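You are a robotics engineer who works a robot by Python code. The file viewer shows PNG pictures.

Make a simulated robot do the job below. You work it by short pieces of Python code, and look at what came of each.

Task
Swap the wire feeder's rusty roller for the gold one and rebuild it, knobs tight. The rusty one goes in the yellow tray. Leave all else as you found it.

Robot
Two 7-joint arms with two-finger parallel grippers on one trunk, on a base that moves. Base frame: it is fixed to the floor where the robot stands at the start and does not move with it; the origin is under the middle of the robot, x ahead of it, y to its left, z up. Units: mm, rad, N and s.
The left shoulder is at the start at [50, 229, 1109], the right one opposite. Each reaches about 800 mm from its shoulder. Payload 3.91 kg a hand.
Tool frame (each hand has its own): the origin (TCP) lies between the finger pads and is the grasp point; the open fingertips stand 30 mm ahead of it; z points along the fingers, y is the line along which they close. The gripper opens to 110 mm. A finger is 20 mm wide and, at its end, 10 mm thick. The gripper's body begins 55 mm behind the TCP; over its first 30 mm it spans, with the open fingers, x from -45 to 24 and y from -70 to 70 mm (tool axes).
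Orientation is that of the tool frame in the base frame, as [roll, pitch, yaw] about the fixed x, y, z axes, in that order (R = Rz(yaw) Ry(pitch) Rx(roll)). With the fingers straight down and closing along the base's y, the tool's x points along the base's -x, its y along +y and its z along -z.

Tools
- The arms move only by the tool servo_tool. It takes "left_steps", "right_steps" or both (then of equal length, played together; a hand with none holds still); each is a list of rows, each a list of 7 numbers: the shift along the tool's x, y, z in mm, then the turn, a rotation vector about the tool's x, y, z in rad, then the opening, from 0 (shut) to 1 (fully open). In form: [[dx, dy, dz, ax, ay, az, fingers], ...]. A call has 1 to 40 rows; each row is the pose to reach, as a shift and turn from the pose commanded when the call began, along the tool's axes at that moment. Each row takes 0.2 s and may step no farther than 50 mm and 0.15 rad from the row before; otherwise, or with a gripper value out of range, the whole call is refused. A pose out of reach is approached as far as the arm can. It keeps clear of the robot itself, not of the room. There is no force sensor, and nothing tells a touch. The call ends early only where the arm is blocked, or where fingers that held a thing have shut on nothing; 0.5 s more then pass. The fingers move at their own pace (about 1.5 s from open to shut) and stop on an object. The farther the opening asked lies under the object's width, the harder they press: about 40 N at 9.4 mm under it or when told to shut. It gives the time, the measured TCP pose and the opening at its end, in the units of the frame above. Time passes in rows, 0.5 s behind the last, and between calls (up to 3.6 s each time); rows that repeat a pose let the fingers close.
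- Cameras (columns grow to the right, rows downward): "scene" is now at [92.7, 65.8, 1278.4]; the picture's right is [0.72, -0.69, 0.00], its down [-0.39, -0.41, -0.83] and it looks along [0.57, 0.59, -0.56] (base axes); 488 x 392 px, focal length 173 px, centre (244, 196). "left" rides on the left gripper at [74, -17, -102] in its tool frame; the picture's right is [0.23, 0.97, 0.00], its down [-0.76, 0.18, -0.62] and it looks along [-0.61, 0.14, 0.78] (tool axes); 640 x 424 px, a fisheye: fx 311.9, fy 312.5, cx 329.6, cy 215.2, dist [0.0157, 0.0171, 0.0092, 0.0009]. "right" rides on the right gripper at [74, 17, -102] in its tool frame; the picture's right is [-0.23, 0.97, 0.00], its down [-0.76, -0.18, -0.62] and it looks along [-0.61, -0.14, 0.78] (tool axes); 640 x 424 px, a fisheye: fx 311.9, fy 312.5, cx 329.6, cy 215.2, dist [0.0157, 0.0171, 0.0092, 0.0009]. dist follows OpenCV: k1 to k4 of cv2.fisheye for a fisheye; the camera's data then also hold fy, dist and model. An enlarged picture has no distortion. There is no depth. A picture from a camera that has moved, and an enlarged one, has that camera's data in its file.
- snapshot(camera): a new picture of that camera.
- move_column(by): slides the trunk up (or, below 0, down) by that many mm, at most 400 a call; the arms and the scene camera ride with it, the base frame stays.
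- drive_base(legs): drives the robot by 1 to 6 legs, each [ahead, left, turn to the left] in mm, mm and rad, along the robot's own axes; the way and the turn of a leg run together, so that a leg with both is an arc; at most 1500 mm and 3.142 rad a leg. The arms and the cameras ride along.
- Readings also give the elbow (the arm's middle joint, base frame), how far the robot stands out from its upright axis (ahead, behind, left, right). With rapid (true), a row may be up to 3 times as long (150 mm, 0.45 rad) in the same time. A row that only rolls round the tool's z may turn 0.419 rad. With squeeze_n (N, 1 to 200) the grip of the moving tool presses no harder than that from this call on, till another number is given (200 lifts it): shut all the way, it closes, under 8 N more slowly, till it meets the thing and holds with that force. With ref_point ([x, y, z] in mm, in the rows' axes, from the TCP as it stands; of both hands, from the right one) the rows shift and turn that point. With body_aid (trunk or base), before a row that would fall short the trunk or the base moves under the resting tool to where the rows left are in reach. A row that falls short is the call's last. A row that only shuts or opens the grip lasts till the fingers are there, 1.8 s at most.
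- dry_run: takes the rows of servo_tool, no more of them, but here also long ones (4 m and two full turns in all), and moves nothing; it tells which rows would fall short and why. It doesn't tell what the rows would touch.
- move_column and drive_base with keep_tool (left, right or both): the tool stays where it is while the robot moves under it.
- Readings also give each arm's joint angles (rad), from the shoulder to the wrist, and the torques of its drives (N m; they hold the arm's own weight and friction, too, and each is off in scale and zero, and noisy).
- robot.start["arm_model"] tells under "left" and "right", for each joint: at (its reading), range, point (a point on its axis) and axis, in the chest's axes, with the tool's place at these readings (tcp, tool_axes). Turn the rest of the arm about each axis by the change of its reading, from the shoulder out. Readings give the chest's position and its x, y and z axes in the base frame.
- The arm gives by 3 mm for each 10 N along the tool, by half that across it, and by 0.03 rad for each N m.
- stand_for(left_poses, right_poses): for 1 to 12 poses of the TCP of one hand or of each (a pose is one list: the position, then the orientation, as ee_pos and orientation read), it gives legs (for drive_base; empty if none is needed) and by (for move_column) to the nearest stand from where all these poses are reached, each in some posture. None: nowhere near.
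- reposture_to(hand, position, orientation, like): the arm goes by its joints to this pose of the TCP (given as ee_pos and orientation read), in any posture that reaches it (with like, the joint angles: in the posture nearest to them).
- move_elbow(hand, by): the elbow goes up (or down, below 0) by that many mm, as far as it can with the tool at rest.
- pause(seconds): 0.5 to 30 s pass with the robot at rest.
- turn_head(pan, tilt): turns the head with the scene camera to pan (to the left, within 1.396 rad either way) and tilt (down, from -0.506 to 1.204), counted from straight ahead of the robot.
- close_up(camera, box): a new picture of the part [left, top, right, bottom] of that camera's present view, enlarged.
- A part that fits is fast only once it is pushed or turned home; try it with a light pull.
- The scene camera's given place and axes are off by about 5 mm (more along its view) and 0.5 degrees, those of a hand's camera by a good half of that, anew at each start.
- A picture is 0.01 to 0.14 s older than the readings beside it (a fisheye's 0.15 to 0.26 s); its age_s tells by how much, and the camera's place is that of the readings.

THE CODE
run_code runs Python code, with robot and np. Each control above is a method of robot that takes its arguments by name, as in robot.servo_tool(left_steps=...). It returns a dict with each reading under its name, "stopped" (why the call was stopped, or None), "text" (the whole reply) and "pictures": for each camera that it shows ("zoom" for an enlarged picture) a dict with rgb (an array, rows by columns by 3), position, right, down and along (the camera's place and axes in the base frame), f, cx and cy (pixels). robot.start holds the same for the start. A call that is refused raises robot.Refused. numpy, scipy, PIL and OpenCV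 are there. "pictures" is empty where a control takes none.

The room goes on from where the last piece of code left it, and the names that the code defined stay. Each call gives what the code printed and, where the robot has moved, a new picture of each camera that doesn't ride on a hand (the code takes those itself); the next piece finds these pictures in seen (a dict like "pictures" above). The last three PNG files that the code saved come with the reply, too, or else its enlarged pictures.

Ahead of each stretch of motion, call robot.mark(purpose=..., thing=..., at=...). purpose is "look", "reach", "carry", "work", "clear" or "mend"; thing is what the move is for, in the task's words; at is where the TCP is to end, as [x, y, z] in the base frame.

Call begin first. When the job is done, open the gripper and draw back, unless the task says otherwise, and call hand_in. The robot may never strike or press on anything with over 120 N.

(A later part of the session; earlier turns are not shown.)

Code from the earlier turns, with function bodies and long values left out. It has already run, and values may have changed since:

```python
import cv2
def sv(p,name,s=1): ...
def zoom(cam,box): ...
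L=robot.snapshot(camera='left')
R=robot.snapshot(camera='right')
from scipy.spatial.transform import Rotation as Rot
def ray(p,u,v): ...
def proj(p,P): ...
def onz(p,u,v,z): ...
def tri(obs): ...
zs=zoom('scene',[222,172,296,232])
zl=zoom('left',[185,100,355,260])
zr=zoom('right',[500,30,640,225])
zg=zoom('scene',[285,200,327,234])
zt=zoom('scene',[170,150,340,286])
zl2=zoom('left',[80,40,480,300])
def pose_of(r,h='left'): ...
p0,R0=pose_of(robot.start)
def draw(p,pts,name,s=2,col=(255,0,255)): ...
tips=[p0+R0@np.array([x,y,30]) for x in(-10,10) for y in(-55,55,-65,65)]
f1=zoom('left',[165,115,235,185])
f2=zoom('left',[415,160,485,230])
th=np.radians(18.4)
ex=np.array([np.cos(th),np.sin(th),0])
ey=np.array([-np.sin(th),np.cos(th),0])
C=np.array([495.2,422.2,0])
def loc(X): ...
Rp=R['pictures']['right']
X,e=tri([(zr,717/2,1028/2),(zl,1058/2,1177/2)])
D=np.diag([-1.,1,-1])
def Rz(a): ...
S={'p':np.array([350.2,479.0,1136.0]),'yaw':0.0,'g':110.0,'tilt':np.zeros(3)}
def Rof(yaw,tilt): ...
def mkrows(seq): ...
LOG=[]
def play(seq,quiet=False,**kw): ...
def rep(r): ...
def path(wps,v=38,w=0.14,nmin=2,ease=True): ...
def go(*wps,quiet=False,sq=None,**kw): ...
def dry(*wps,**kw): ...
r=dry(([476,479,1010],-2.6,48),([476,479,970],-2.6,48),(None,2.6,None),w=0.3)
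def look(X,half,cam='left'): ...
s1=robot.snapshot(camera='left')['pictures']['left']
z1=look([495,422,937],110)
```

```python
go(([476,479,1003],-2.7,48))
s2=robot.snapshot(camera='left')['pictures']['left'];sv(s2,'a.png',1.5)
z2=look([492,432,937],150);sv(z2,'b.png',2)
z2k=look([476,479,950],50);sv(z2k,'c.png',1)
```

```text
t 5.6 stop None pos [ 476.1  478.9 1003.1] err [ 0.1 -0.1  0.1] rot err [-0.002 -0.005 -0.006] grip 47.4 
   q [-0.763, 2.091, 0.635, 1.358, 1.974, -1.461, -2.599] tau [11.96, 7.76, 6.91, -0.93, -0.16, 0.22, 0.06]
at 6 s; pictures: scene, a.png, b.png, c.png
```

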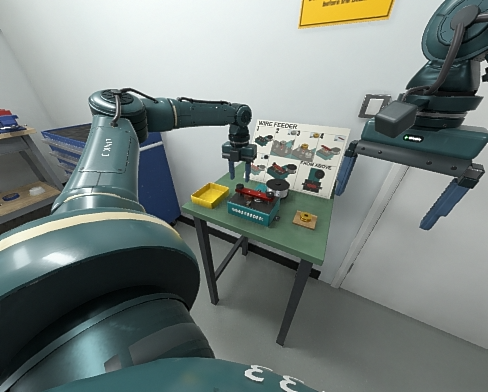

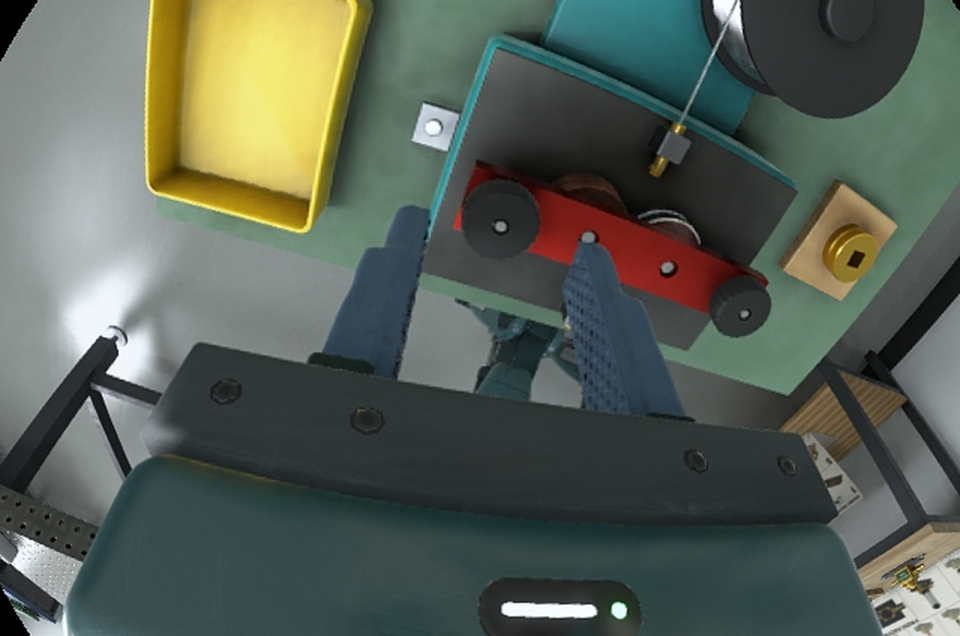

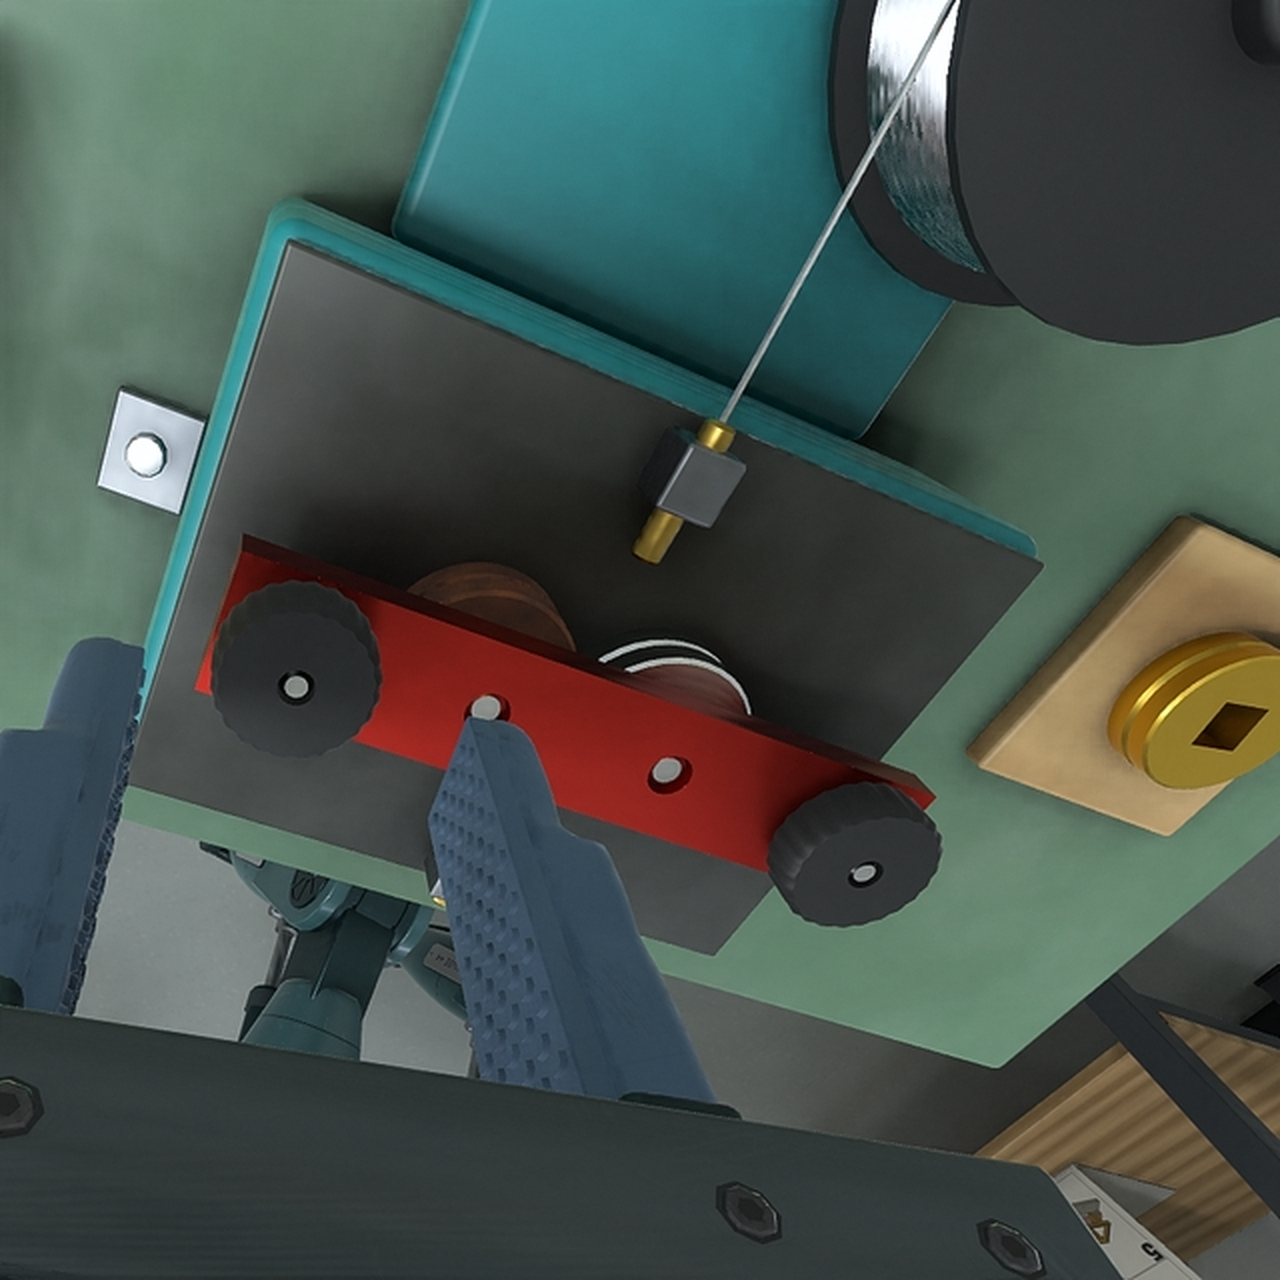

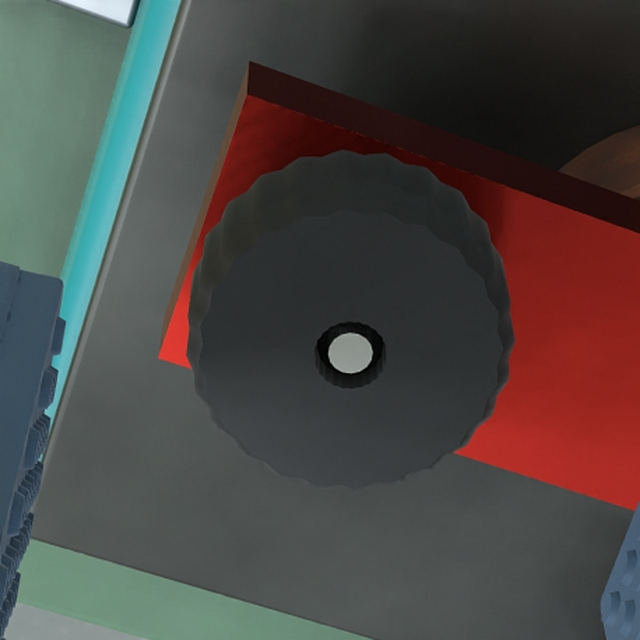

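```python
from scipy.optimize import least_squares
def blob(p,u,v,r=14):
    im=p['rgb'].astype(float).min(axis=2)
    x0,y0=max(0,int(u)-r),max(0,int(v)-r);w=im[y0:int(v)+r+1,x0:int(u)+r+1]
    c=np.median(im[int(v)-1:int(v)+2,int(u)-1:int(u)+2])
    m=(w>c*0.7).astype(np.uint8);m=cv2.morphologyEx(m,cv2.MORPH_OPEN,np.ones((3,3),np.uint8))
    n,lab,st,ce=cv2.connectedComponentsWithStats(m);k=lab[int(v)-y0,int(u)-x0]
    return ce[k]+[x0+.5,y0+.5]
OBS=[] # (view id, cam, pic, name,u,v)
def add(view,cam,p,d,s=2):
    for k,(u,v) in d.items():
        u,v=u/s,v/s
        if k.startswith(('stud','pin')):
            b=blob(p,u,v,22)
            if np.hypot(*(b-[u,v]))<3: u,v=b
            else: print('noblob',view,k,b,(u,v))
        OBS.append((view,cam,p,k,u,v))
add('s0','scene',zs,dict(studL=(241,174),studR=(634,281),holeL=(363,253),holeR=(495,290),plateFL=(81,377),plateFR=(622,551),plateBR=(757,325),boltR=(729,595),barFL=(174,229),barFR=(664,366),guideF=(350,397),guideB=(494,232)))
add('s0','scene',zt,dict(tabFL=(68,327),tabFR=(884,634)))
add('s0','scene',zg,dict(gold=(494,357)))
add('r0','right',zr,dict(studL=(1239,547),studR=(547,839),pinL=(908,634),pinR=(687,729),holeL=(914,635),holeR=(692,731),plateFL=(1213,181),plateFR=(311,627),plateBR=(331,978),plateBL=(1066,679),boltR=(150,782),barFL=(1266,428),barFR=(428,799),barBR=(428,890),guideF=(776,466),guideB=(723,833)))
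add('l0','left',zl,dict(studL=(930,756),studR=(221,813),pinL=(709,719),pinR=(476,738),holeL=(707,724),holeR=(473,743),plateFL=(1028,312),plateBR=(287,924),plateBL=(1094,863),boltL=(1143,469),barFL=(1015,629),barBL=(1032,767),guideF=(534,443),guideB=(666,903)))
add('l0','left',zl2,dict(tabFL=(1217,395),tabFR=(118,511)))
add('l1','left',z1,dict(studL=(663,385),studR=(560,975),pinL=(607,564),pinR=(575,758),holeL=(609,570),holeR=(577,764),plateFL=(279,127),plateBL=(1000,152),plateFR=(267,902),barFL=(560,241),barBL=(759,246),guideF=(318,623)))
add('l2','left',z2,dict(studL=(296,686),studR=(863,873),pinR=(667,769),holeR=(669,774),plateBL=(289,244),plateBR=(1043,566),plateFR=(713,955),plateFL=(130,785),boltL=(146,456),barBL=(243,552),barFL=(195,688),barBR=(936,797),guideB=(701,486),tabFR=(1000,1068),gold=(1231,727)))
def corr(p,m,e=np.zeros(6)):
    q=dict(p);A=np.array([p['right'],p['down'],p['along']]).T
    A2=Rot.from_rotvec(e[3:]).as_matrix()@A@Rot.from_rotvec(m[3:]).as_matrix()
    q['position']=p['position']+A@m[:3]+e[:3];q['right'],q['down'],q['along']=A2.T
    return q
def bundle(pr=True):
    global M,PT,E
    names=sorted({o[3] for o in OBS});views=sorted({o[0] for o in OBS});cams=['left','right','scene']
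    names=[n for n in names if len({o[0] for o in OBS if o[3]==n})>1]
    ob=[o for o in OBS if o[3] in names]
    X0=np.concatenate([np.zeros(18+6*len(views))]+[tri([(o[2],o[4],o[5]) for o in ob if o[3]==n])[0] for n in names])
    def un(x):
        return dict(zip(cams,x[:18].reshape(3,6))),dict(zip(views,x[18:18+6*len(views)].reshape(-1,6))),dict(zip(names,x[18+6*len(views):].reshape(-1,3)))
    def res(x):
        m,e,pt=un(x);r=[]
        for v,c,p,k,u,w in ob:
            sg=(0.4 if k.startswith(('stud','pin')) else 1.0)*max(1,p['f']/1000)
            r+=list((proj(corr(p,m[c],e[v]),pt[k])-[u,w])/sg)
        for c in cams: r+=list(m[c]/(np.array([2.5,2.5,3.5,.005,.005,.005])*(2 if c=='scene' else 1)))
        for v in views: r+=list(e[v]/np.array([.4,.4,.4,.0015,.0015,.0015]))
        for grp in (['plateFL','plateFR','plateBL','plateBR'],['studL','studR'],['barFL','barFR','barBL','barBR','holeL','holeR']):
            z=np.array([pt[g][2] for g in grp]);r+=list((z-z.mean())/0.15)
        return np.array(r)
    sol=least_squares(res,X0,loss='soft_l1',x_scale='jac');M,E,PT=un(sol.x)
    cov=np.linalg.inv(sol.jac.T@sol.jac);sm,se,sp=un(np.sqrt(np.diag(cov)))
    if pr:
        print('rms',np.sqrt(np.mean(sol.fun[:2*len(ob)]**2)))
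        for c in cams: print(c,M[c][:3],M[c][3:]*1000,sm[c][:3])
        for v in views: print(v,E[v][:3],E[v][3:]*1000)
        for n in names: print(n,PT[n],loc(PT[n]),sp[n])
bundle()
sv(np.hstack([draw(corr(f1,M['left']),tips,None,1),draw(corr(f2,M['left']),tips,None,1)]),'a.png')
for r_,z_ in ((LOG[0][1],z1),(LOG[1][1],z2)):
    p_,R_=pose_of(r_);print(R_.T@(z_['position']-p_),R_.T@z_['along'])
```

```text
rms 0.5913837426256354
left [-1.556 -0.512 -1.19 ] [-3.361 -0.473 -0.934] [0.685 1.607 1.896]
right [-1.19  -0.949  1.148] [ 0.321  0.59  -2.59 ] [1.816 1.865 2.247]
scene [ 1.291 -3.835 -1.485] [ 4.158  5.428 -0.935] [2.957 3.756 2.716]
l0 [ 0.167  0.145 -0.131] [ 0.842  0.295 -0.575]
l1 [-0.699 -0.012  0.163] [-1.317  0.649  1.714]
l2 [ 0.226 -0.102 -0.02 ] [ 0.207 -0.314 -0.589]
r0 [-0.015 -0.025 -0.025] [-0.079  0.048  0.196]
s0 [ 0.011 -0.     0.019] [ 0.008 -0.116 -0.077]
barBL [484.505 496.048 936.207] [ 13.162  73.448 936.207] [0.627 0.566 2.611]
barBR [531.773 353.883 936.202] [ 13.139 -76.369 936.202] [0.862 0.829 2.61 ]
barFL [457.987 487.21  936.174] [-14.791  73.432 936.174] [0.564 0.529 2.609]
barFR [505.495 345.569 936.202] [-14.42  -75.962 936.202] [0.936 0.868 2.612]
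boltL [464.278 512.474 855.49 ] [ -0.846  95.42  855.49 ] [0.683 0.679 2.97 ]
boltR [525.343 327.944 856.045] [ -1.15  -98.952 856.045] [1.841 1.687 3.668]
gold [590.485 250.644 875.241] [  36.263 -192.862  875.241] [1.315 1.345 2.931]
guideB [540.546 435.878 922.701] [ 47.345  -1.334 922.701] [0.797 0.66  2.691]
guideF [449.016 405.582 923.223] [-49.068  -1.191 923.223] [0.582 0.54  2.627]
holeL [488.406 439.98  936.201] [ -0.835  19.015 936.201] [0.62  0.54  2.609]
holeR [501.369 401.176 936.175] [ -0.782 -21.896 936.175] [0.67  0.606 2.608]
pinL [488.387 440.041 934.584] [ -0.833  19.08  934.584] [0.585 0.506 2.611]
pinR [501.407 401.194 934.516] [ -0.741 -21.891 934.516] [0.644 0.575 2.607]
plateBL [522.667 515.627 908.893] [ 55.553  79.981 908.893] [0.741 0.673 2.7  ]
plateBR [574.333 361.168 908.858] [ 55.822 -82.89  908.858] [0.996 0.875 2.694]
plateFL [415.485 479.952 908.842] [-57.41   79.961 908.842] [0.526 0.518 2.685]
plateFR [466.615 325.123 908.844] [-57.766 -83.092 908.844] [0.737 0.834 2.689]
studL [475.994 477.465 951.484] [ -0.78   58.502 951.484] [0.546 0.49  2.569]
studR [513.861 363.657 951.507] [ -0.772 -61.44  951.507] [0.724 0.68  2.566]
tabFL [304.925 643.521 849.603] [-110.688  270.067  849.603] [1.247 2.256 4.091]
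tabFR [479.006 126.415 848.326] [-108.73  -275.552  848.326] [1.457 1.764 3.114]
[  73.406  -14.673 -102.483] [-0.606  0.14   0.783]
[  74.4    -17.782 -102.968] [-0.606  0.143  0.783]
at 6 s; pictures: a.png
```

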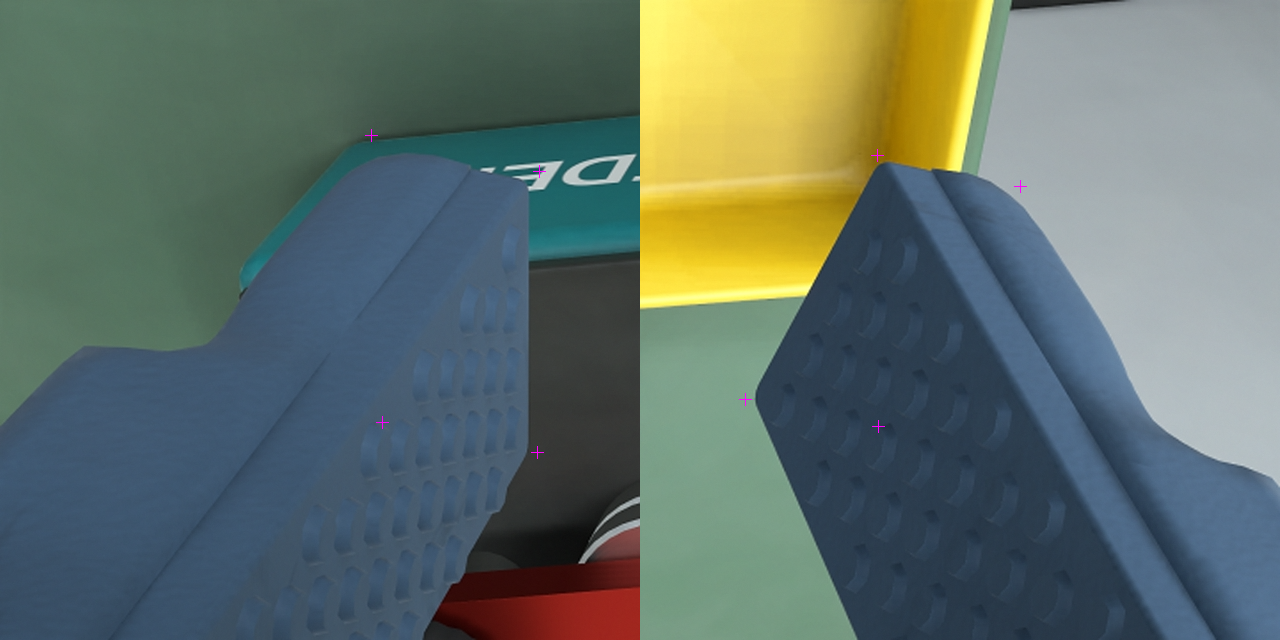

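```python
C=(PT['studL']+PT['studR'])/2;C[2]=0
ey=PT['studL']-PT['studR'];ey[2]=0;ey/=np.linalg.norm(ey);ex=np.cross(ey,[0,0,1]);th=np.arctan2(ex[1],ex[0]);print(th)
def W(x,y,z): return C+x*ex+y*ey+np.array([0,0,z])
def grip(g,sq=None,quiet=False):
    return play([(S['p'],S['yaw'],g,S['tilt'])],quiet=quiet,**({'squeeze_n':sq} if sq else {}))
def view(X,half,cam='left'):
    return corr(look(X,half,cam),M[cam])
def circ(X,r,n=16): return [np.array(X)+r*np.array([np.cos(a),np.sin(a),0]) for a in np.arange(n)*2*np.pi/n]
KL=W(0,60,0);KR=W(0,-60,0);Z=np.array([0,0,1.])
sv(draw(corr(z2k,M['left'],E['l2']),circ(KL+952*Z,15)+circ(KL+952*Z,3.3,8)+circ(KL+940*Z,15),None,1),'c.png')
go((KL+969.5*Z,None,46),v=15)
a=view(KL+948*Z,90);b=view(KL+945*Z,16,'scene')
grip(0)
a2=view(KL+948*Z,90);b2=view(KL+945*Z,16,'scene')
sv(np.hstack([a['rgb'],a2['rgb']]),'a.png');sv(np.hstack([b['rgb'],b2['rgb']]),'b.png',1.3)
```

```text
0.32120533192012135
t 6.8 stop None pos [475.5 476.5 969.7] err [-0.485 -0.992  0.2  ] rot err [-0.    -0.003 -0.004] grip 47.4 
   q [-0.819, 2.077, 0.62, 1.389, 1.957, -1.382, -2.581] tau [12.29, 7.21, 6.91, -0.94, -0.2, 0.17, 0.05]
t 7.7 stop None pos [476.3 477.5 969.6] err [0.315 0.008 0.1  ] rot err [ 0.003 -0.005 -0.002] grip 27.1 
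   q [-0.819, 2.077, 0.62, 1.389, 1.955, -1.382, -2.58] tau [11.87, 8.26, 7.38, -0.61, 0.2, 0.33, 0.05]
at 8 s; pictures: scene, c.png, a.png, b.png
```

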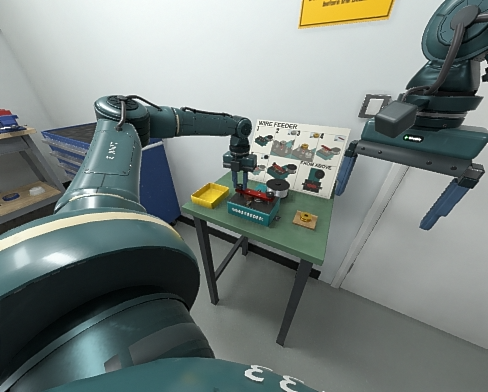

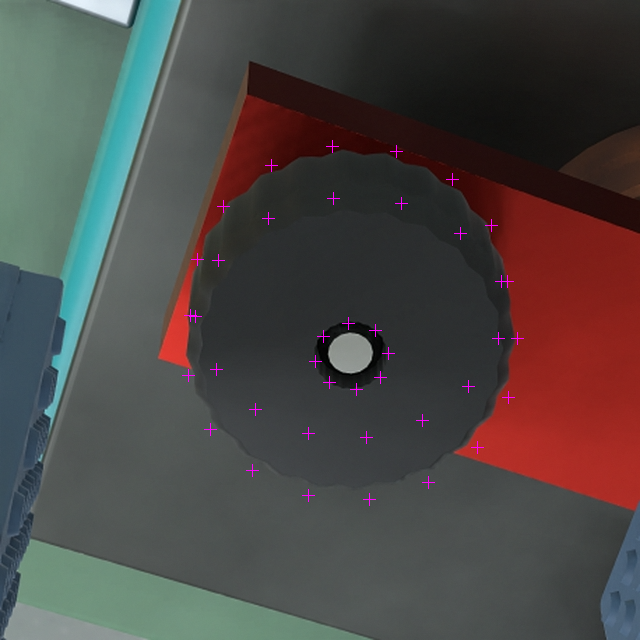

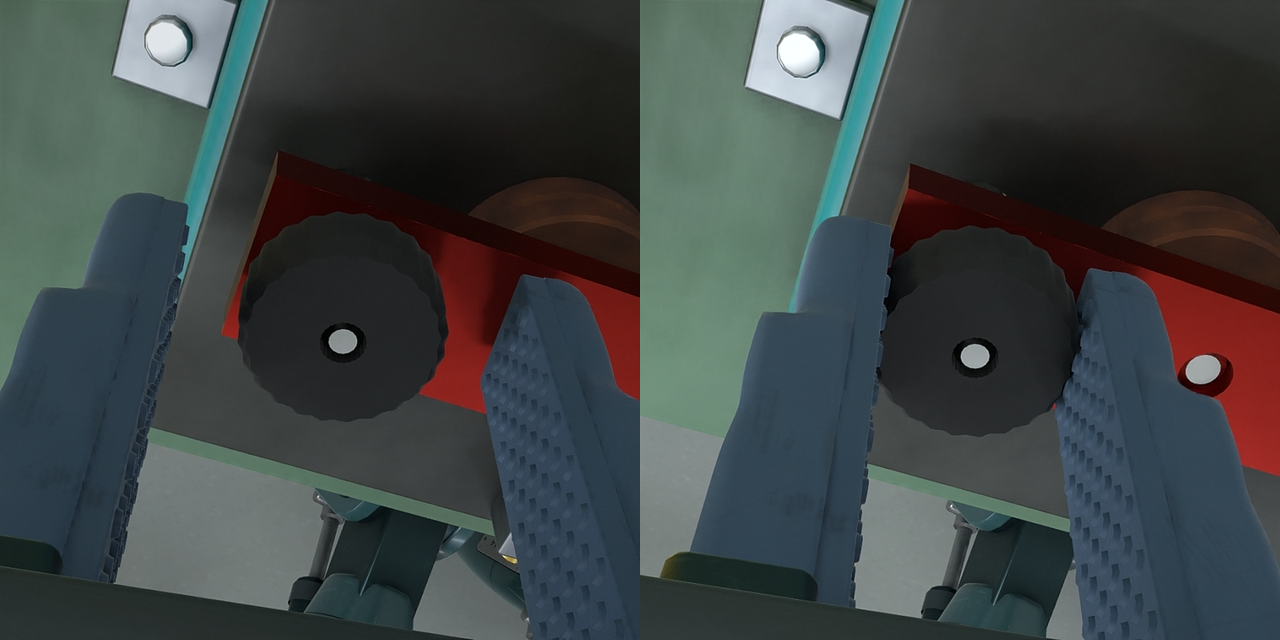

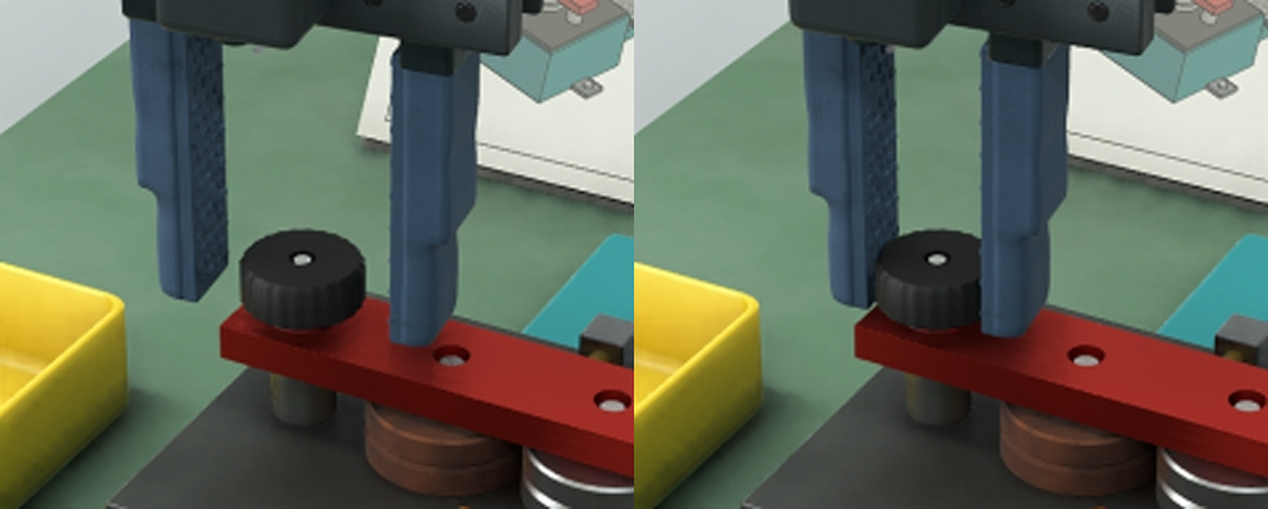

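```python
def auto(viewid,names,half=30,keep=True):
    out={}
    s=corr(robot.snapshot(camera='left')['pictures']['left'],M['left'])
    for n in names:
        u=proj(s,PT[n])
        if not(half<u[0]<640-half and half<u[1]<424-half): continue
        z=zoom('left',[int(u[0]-half),int(u[1]-half),int(u[0]+half),int(u[1]+half)]);zc=corr(z,M['left'])
        q=proj(zc,PT[n]);im=z['rgb'].astype(float).min(axis=2)
        dist=np.linalg.norm(PT[n]-zc['position']);pp=z['f']/dist
        x0,y0=int(q[0]),int(q[1]);rr=int(2.5*pp)
        c=np.percentile(im[y0-rr:y0+rr,x0-rr:x0+rr],90)
        m=cv2.morphologyEx((im>0.72*c).astype(np.uint8),cv2.MORPH_OPEN,np.ones((5,5),np.uint8))
        best=None
        for cn in cv2.findContours(m,cv2.RETR_LIST,cv2.CHAIN_APPROX_NONE)[0]:
            if len(cn)<30: continue
            (cx,cy),(w,h),an=cv2.fitEllipse(cn)
            if np.hypot(cx-q[0],cy-q[1])<4*pp and 2.5*pp<max(w,h)<12*pp and abs(cv2.contourArea(cn)/(np.pi*w*h/4)-1)<0.015: best=(cx+.5,cy+.5,max(w,h)/pp)
        if best:
            out[n]=(z,best)
            if keep: OBS.append((viewid,'left',z,n,best[0],best[1]))
            print(viewid,n,'off',onz(zc,best[0],best[1],PT[n][2])-PT[n],'dia',round(best[2],2))
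    return out
o=auto('l3',['studL','studR','pinL','pinR'])
k0=view(KL+952*Z,40)
robot.mark(purpose='work',thing='left knob',at=list(KL+971*Z))
try:
    go((KL+970.5*Z,0.0,None),w=0.3)
except robot.Refused as e:
    print('refused',e)
k1=view(KL+952*Z,40)
o=auto('l4',['studL','studR','pinL','pinR'],keep=S['yaw']>-1)
sv(np.hstack([k0['rgb'],k1['rgb']]),'a.png');b3=view(KL+945*Z,16,'scene');sv(np.hstack([b2['rgb'],b3['rgb']]),'b.png',1.3)
```

```text
l3 studL off [-0.446 -1.121  0.   ] dia 3.97
l3 studR off [ 0.324 -1.648  0.   ] dia 5.37
l3 pinL off [-0.046 -1.2    0.   ] dia 5.87
l3 pinR off [ 0.079 -1.46   0.   ] dia 6.54
t 10.2 stop None pos [473.8 477.6 969.3] err [-2.185  0.108 -1.2  ] rot err [-0.002  0.006  0.002] grip 27.1 
   q [-0.689, 2.22, 0.314, 1.386, 2.171, -1.25, 0.04] tau [12.33, 9.45, 7.14, -2.99, -0.06, 1.65, 0.03]
l4 studL off [0.157 0.657 0.   ] dia 3.99
l4 pinL off [1.432 0.416 0.   ] dia 5.93
l4 pinR off [2.771 0.136 0.   ] dia 6.81
at 10 s; pictures: scene, a.png, b.png
```

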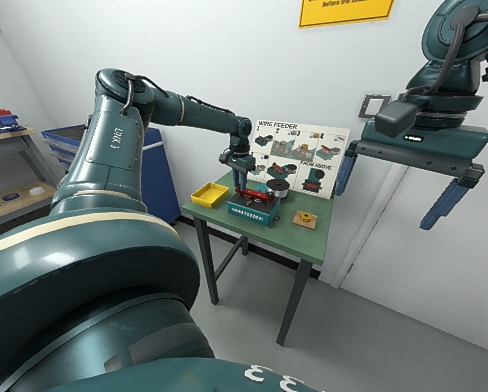

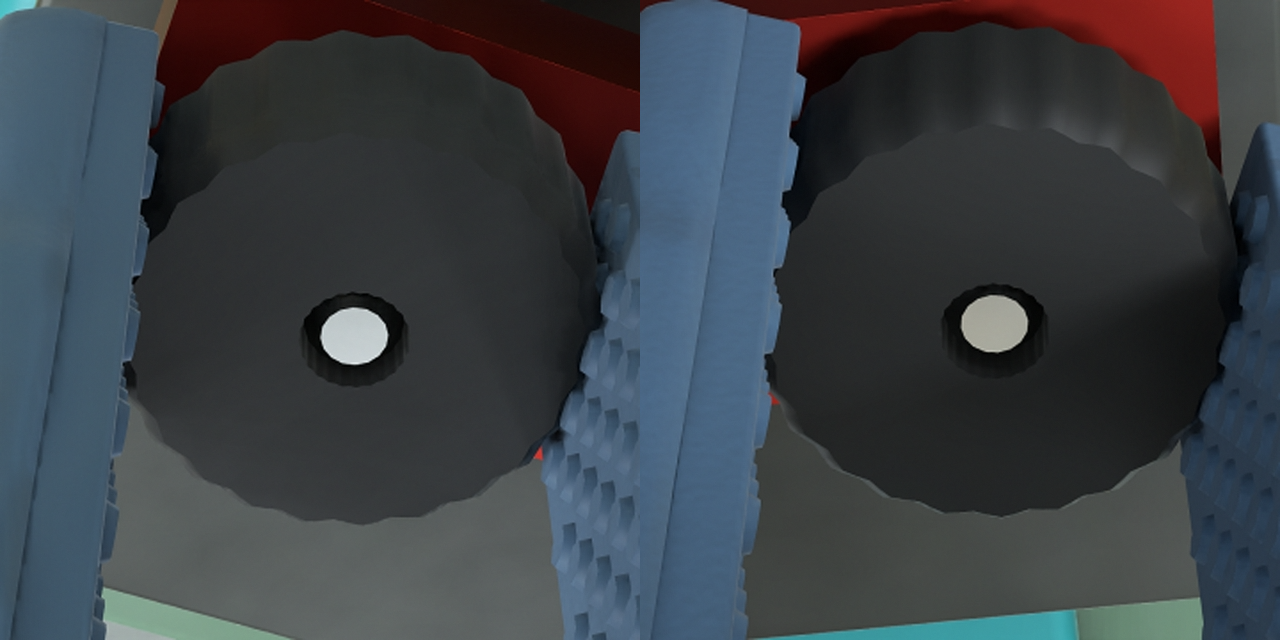

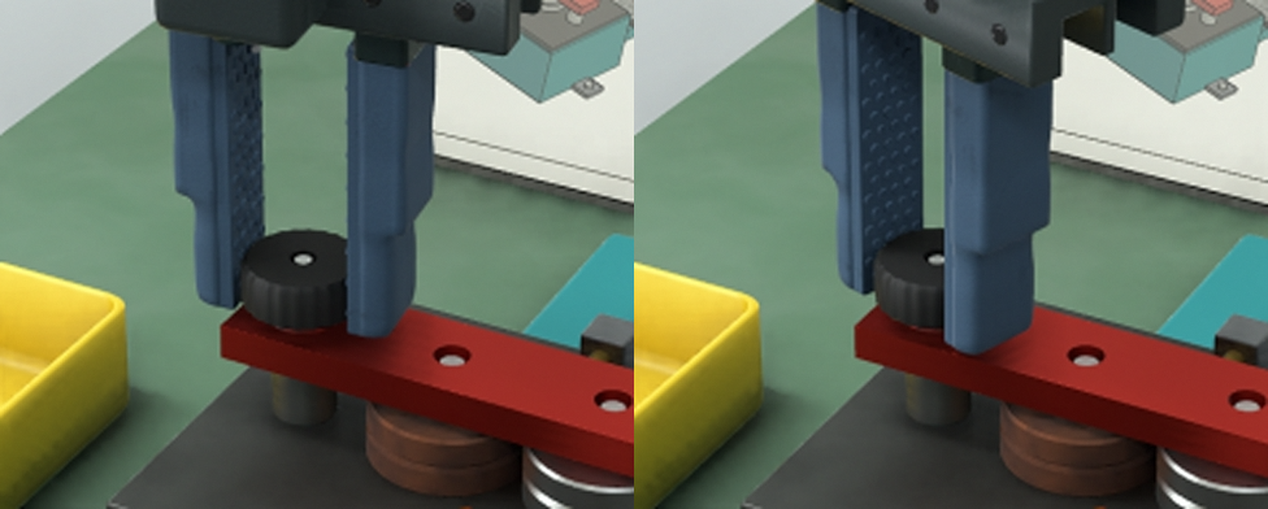

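```python
OBS=[o for o in OBS if o[0]!='l4']
o=auto('l4',['studL','studR','pinL','pinR'])
k1=view(KL+952*Z,40)
go((KL+971.5*Z,2.8,None),w=0.4)
k2=view(KL+952*Z,40)
sv(np.hstack([k1['rgb'],k2['rgb']]),'a.png')
```

```text
l4 studL off [0.157 0.658 0.   ] dia 3.99
l4 pinL off [1.432 0.419 0.   ] dia 5.94
l4 pinR off [2.771 0.135 0.   ] dia 6.82
t 12.5 stop None pos [474.6 477.  971. ] err [-1.385 -0.492 -0.5  ] rot err [-0.004 -0.002 -0.004] grip 27.1 
   q [-0.648, 2.335, 0.134, 1.386, 2.351, -1.147, 2.749] tau [13.59, 8.48, 4.58, -3.75, -0.5, 0.28, 0.08]
at 12 s; pictures: scene, a.png
```

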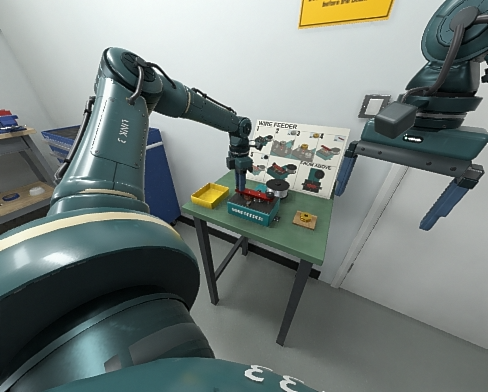

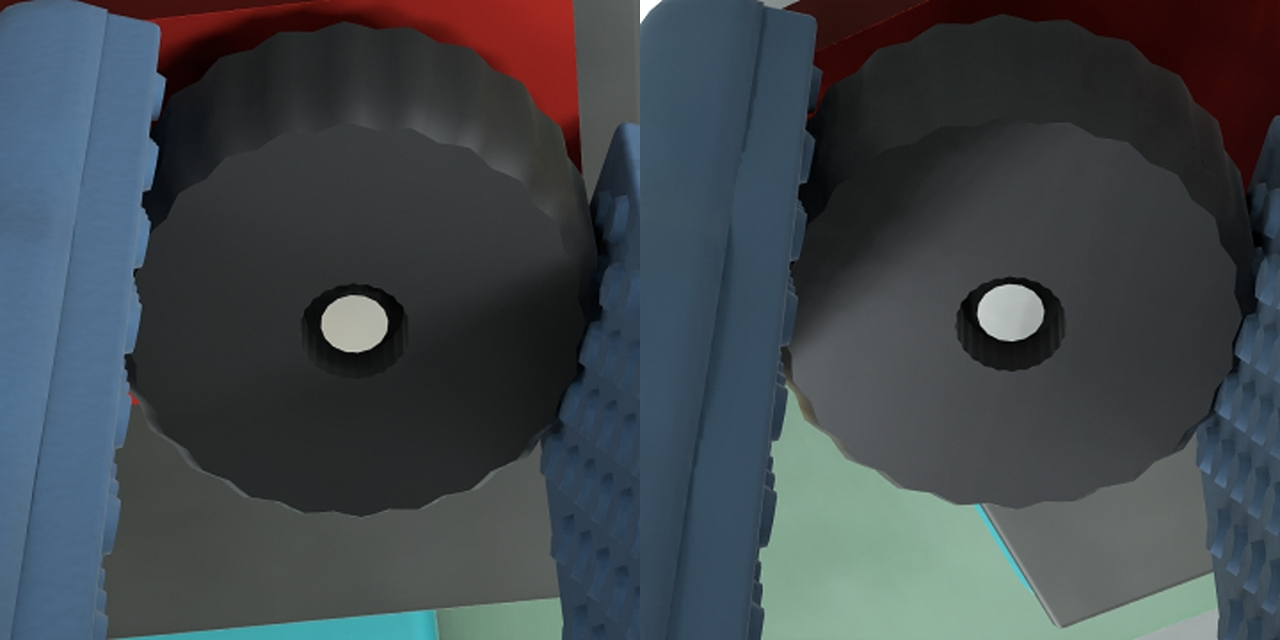

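```python
OBS=[o for o in OBS if o[0]!='l4']
o=auto('l5',['studL','studR','pinL','pinR'],keep=False)
zs_b=zoom('scene',[222,172,296,232])
for n,(u,v) in dict(studR=(634,281),pinR=(495,292)).items(): print(n,blob(zs,u/2,v/2),blob(zs_b,u/2,v/2))
print(zs['position'],zs_b['position'],S['r']['chest position'],S['r']['robot x, y, heading'])
zr_b=zoom('right',[500,30,640,225]);print(blob(zr,547/2,839/2),blob(zr_b,547/2,839/2),zr['position'],zr_b['position'])
s=corr(robot.snapshot(camera='left')['pictures']['left'],M['left']);draw(s,PT.values(),'a.png');print(s['age_s'])
for z_ in (k0,k1,k2): print(np.arctan2(z_['along'][1],z_['along'][0]),z_['age_s'])
```

```text
l5 studL off [ 0.414 -1.356  0.   ] dia 3.93
l5 pinL off [ 1.259 -1.116  0.   ] dia 6.23
l5 pinR off [ 1.859 -0.867  0.   ] dia 7.99
studR [317.42 140.18] [316.5   141.885]
pinR [247.8 147.1] [246.914 148.155]
[  92.7   65.8 1278.4] [  92.9   65.6 1279.1] [0.8, -0.2, 1110.1] [2.2, 0.2, 0.004]
[273.607 420.054] [274.885 419.442] [ 336.6   90.6 1237. ] [ 336.9   90.3 1237. ]
0.215
-2.4715936826295026 0.217
0.23141790356537992 0.189
3.02961036214692 0.215
at 12 s; pictures: a.png
```

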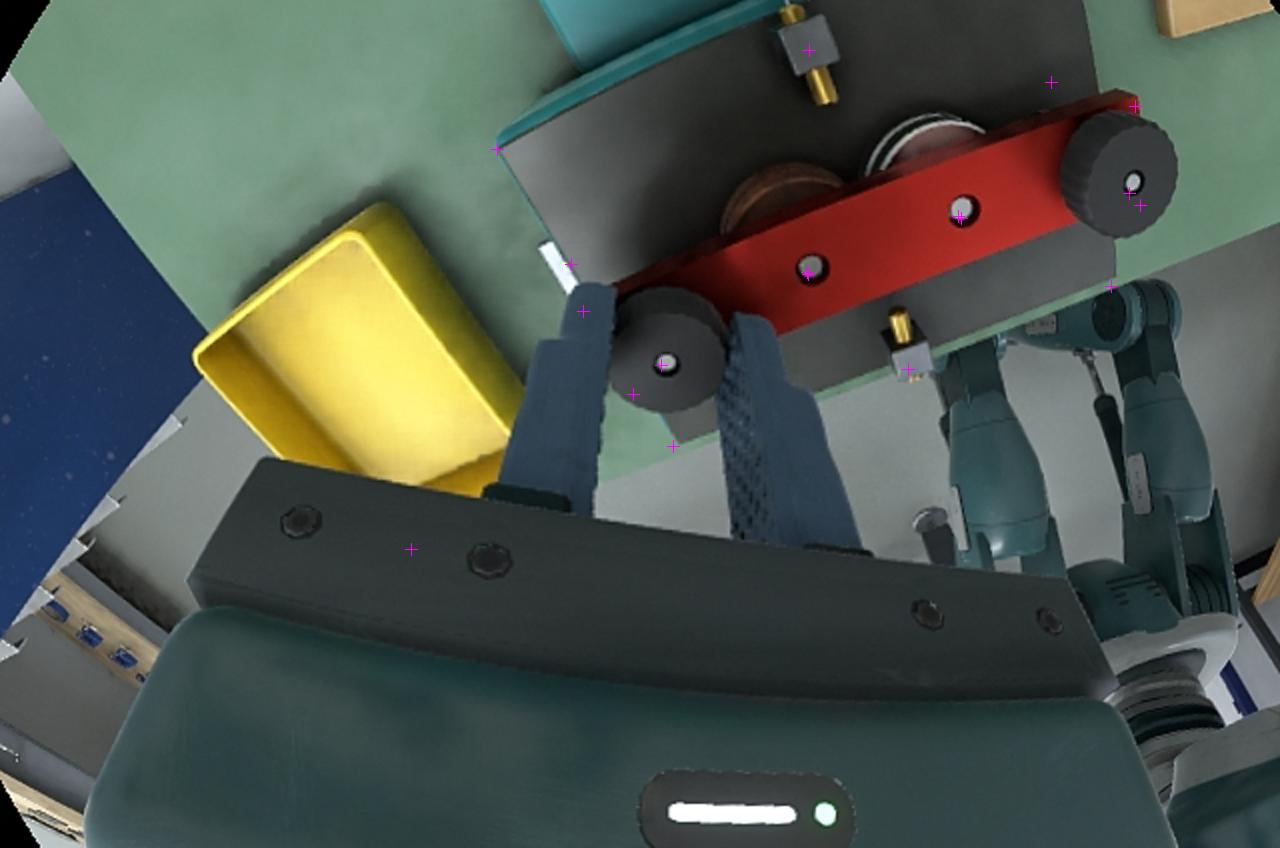

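```python
turnL=5.5
def rewind(K,z,yaw,g=40):
    seq=[(S['p'],S['yaw'],g,S['tilt'])];g0=S['g'];S['g']=g
    seq+=path([(K+z*Z,yaw,g)],w=0.41);S['g']=g0
    return play(seq)
rewind(KL,970.4,-2.8)
o=auto('l6',['studL','studR','pinL','pinR'],keep=False)
grip(0)
o=auto('l7',['studL','studR','pinL','pinR'],keep=False)
k1=view(KL+952*Z,40)
go((KL+972.8*Z,2.8,None),w=0.41);turnL+=5.6
o=auto('l8',['studL','studR','pinL','pinR'],keep=False)
k2=view(KL+952*Z,40)
sv(np.hstack([k1['rgb'],k2['rgb']]),'a.png');b3=view(KL+945*Z,16,'scene');sv(np.hstack([b2['rgb'],b3['rgb']]),'b.png',1.3)
```

```text
t 16.4 stop None pos [476.2 476.8 969.9] err [ 0.215 -0.692 -0.5  ] rot err [-0.001 -0.001 -0.002] grip 40.3 
   q [-0.897, 2.037, 0.756, 1.382, 1.892, -1.436, -2.665] tau [11.6, 7.14, 7.48, -0.38, -0.03, 0.17, -0.01]
l6 studL off [0.996 0.361 0.   ] dia 3.94
l6 studR off [-0.274  0.201  0.   ] dia 5.56
l6 pinR off [0.161 0.211 0.   ] dia 6.64
t 16.9 stop None pos [475.9 478.4 971. ] err [-0.085  0.908  0.6  ] rot err [ 0.001 -0.001 -0.002] grip 26.9 
   q [-0.895, 2.037, 0.756, 1.382, 1.89, -1.44, -2.665] tau [11.59, 7.68, 7.28, -0.16, 0.22, 0.27, 0.04]
l7 studL off [-0.933 -0.932  0.   ] dia 3.95
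l7 studR off [-0.258 -0.629  0.   ] dia 5.59
l7 pinL off [-0.585 -0.835  0.   ] dia 5.87
l7 pinR off [-0.483 -0.839  0.   ] dia 6.65
t 20.3 stop None pos [477.  476.7 971.3] err [ 1.015 -0.792 -1.5  ] rot err [-0.004 -0.001  0.002] grip 27.1 
   q [-0.649, 2.321, 0.161, 1.384, 2.327, -1.164, 2.766] tau [13.95, 9.48, 6.16, -4.1, -0.16, 0.09, 0.06]
l8 studL off [ 0.091 -0.272  0.   ] dia 3.92
l8 pinL off [3.01  0.953 0.   ] dia 6.27
at 20 s; pictures: scene, a.png, b.png
```

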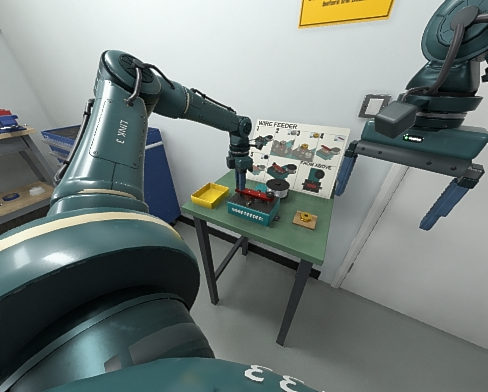

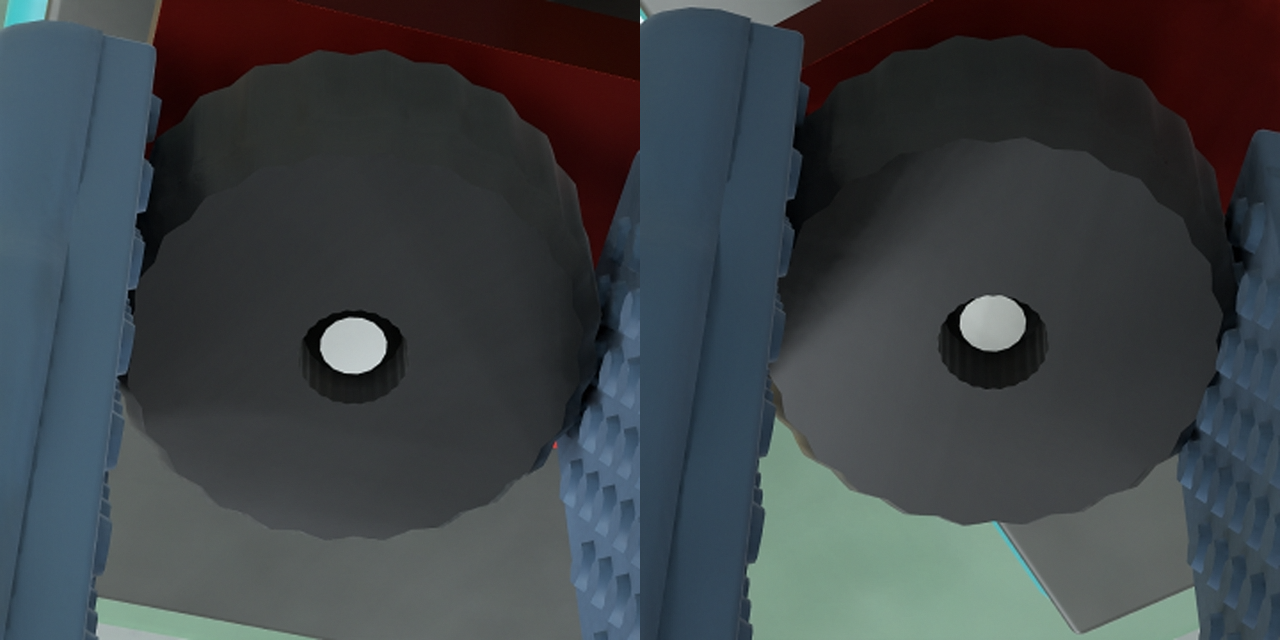

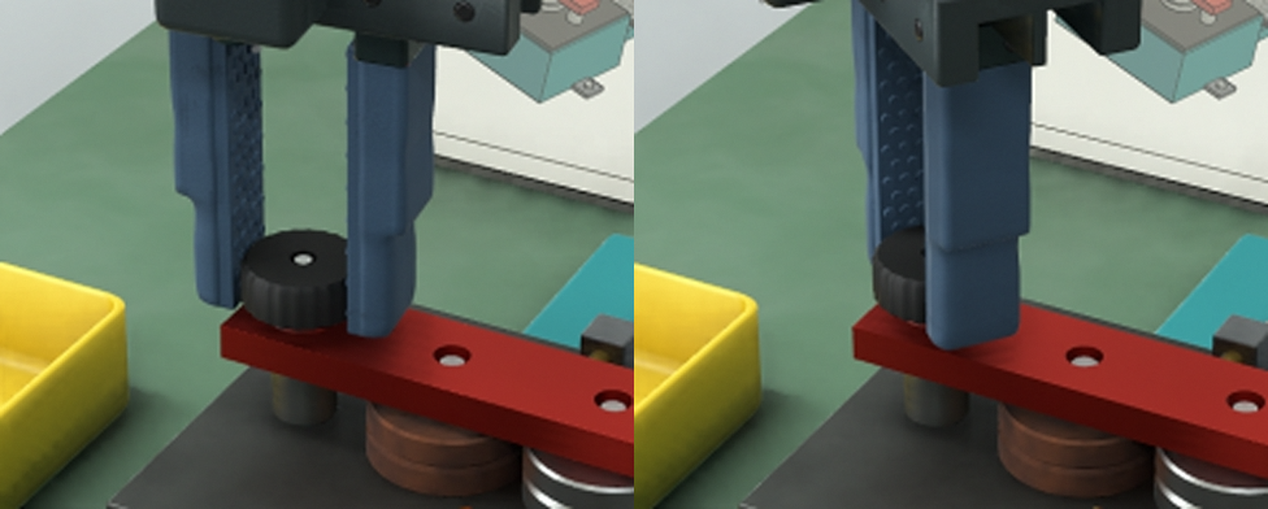

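```python
def unscrew(K,tot,y0=-2.8,y1=2.8):
    z=969.5+tot/(2*np.pi)
    rewind(K,z,y0);grip(0,quiet=True)
    k1=view(K+954*Z,40)
    go((K+(z+0.9+2)*Z,y1,None),w=0.41)
    k2=view(K+954*Z,40)
    print('cam dz',k2['position'][2]-k1['position'][2])
    sv(np.hstack([k1['rgb'],k2['rgb']]),'a.png')
    return tot+y1-y0
turnL=unscrew(KL,turnL);print(turnL/2/np.pi)
```

```text
t 24.1 stop None pos [474.9 477.3 971.5] err [-1.085 -0.192  0.233] rot err [-0.     0.002 -0.002] grip 40.0 
   q [-0.897, 2.039, 0.759, 1.381, 1.89, -1.447, -2.663] tau [11.45, 6.84, 7.16, -0.64, -0.16, 0.05, 0.01]
t 28.0 stop None pos [474.7 477.2 972.8] err [-1.285 -0.292 -1.367] rot err [-0.004  0.002  0.005] grip 27.5 
   q [-0.649, 2.314, 0.171, 1.382, 2.314, -1.173, 2.775] tau [14.89, 9.33, 5.69, -4.17, -0.47, 0.6, 0.04]
cam dz -0.5064694453647007
2.657887549634652
at 28 s; pictures: scene, a.png
```

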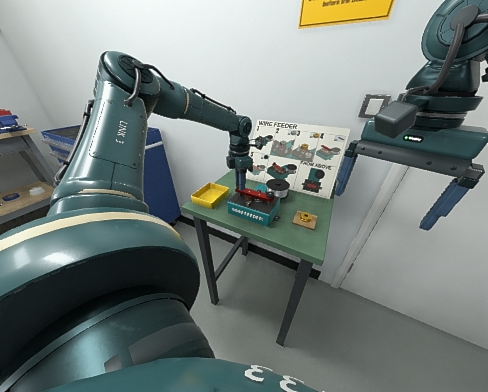

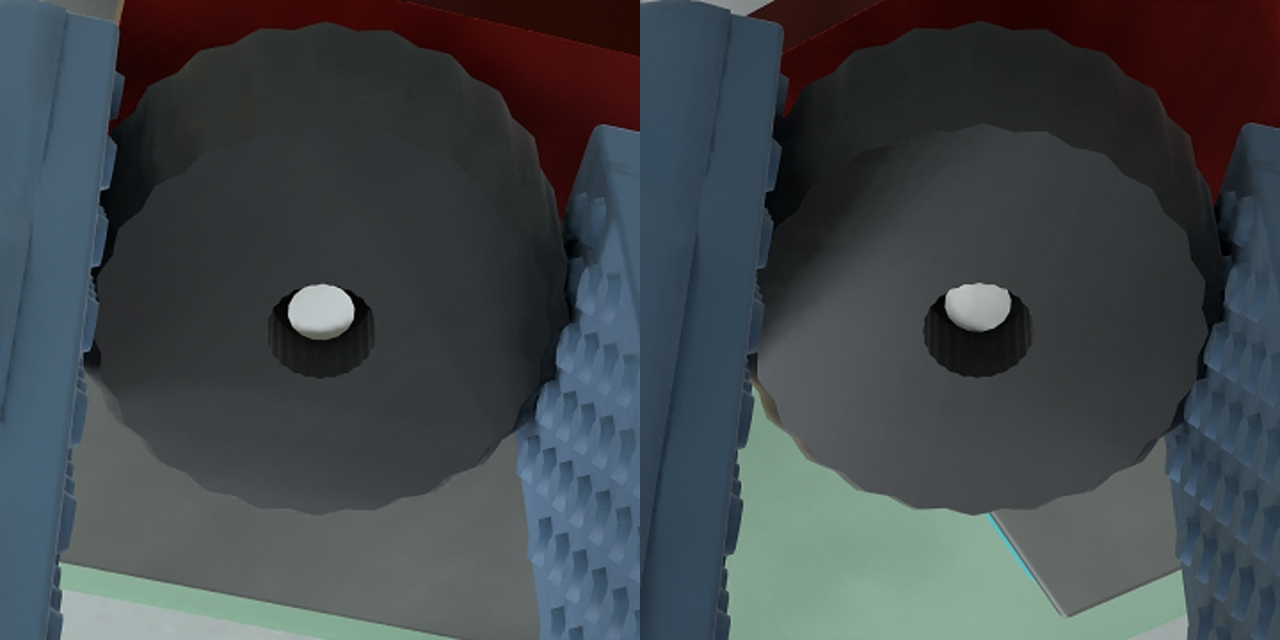

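```python
def match(a,b,box,pad=40):
    x0,y0,x1,y1=box;t=a[y0:y1,x0:x1];X0,Y0=max(0,x0-pad),max(0,y0-pad)
    r=cv2.matchTemplate(b[Y0:y1+pad,X0:x1+pad],t,cv2.TM_CCOEFF_NORMED);j,i=np.unravel_index(r.argmax(),r.shape)
    def sub(m,c,p): return 0.5*(m-p)/(m-2*c+p)
    dx=sub(*r[j,i-1:i+2]) if 0<i<r.shape[1]-1 else 0;dy=sub(*r[j-1:j+2,i]) if 0<j<r.shape[0]-1 else 0
    return np.array([X0+i+dx-x0,Y0+j+dy-y0,r.max()])
boxL=[220,166,262,200]
e0=zoom('scene',boxL)
turnL=unscrew(KL,turnL);print(turnL/2/np.pi)
e1=zoom('scene',boxL);sv(np.hstack([e0['rgb'],e1['rgb']]),'b.png',1.3)
```

```text
t 31.8 stop None pos [475.2 476.  971.6] err [-0.785 -1.492 -0.558] rot err [ 0.003  0.003 -0.004] grip 40.5 
   q [-0.897, 2.04, 0.763, 1.381, 1.887, -1.45, -2.662] tau [11.56, 6.65, 7.28, -0.84, -0.16, 0.1, 0.01]
t 35.8 stop None pos [476.5 476.6 973.9] err [ 0.515 -0.892 -1.158] rot err [-0.002 -0.001  0.005] grip 27.4 
   q [-0.653, 2.313, 0.176, 1.382, 2.309, -1.176, 2.78] tau [14.95, 8.66, 6.24, -3.61, -0.29, 0.39, 0.03]
cam dz 1.5856591284150454
3.549155230949266
at 36 s; pictures: scene, a.png, b.png
```

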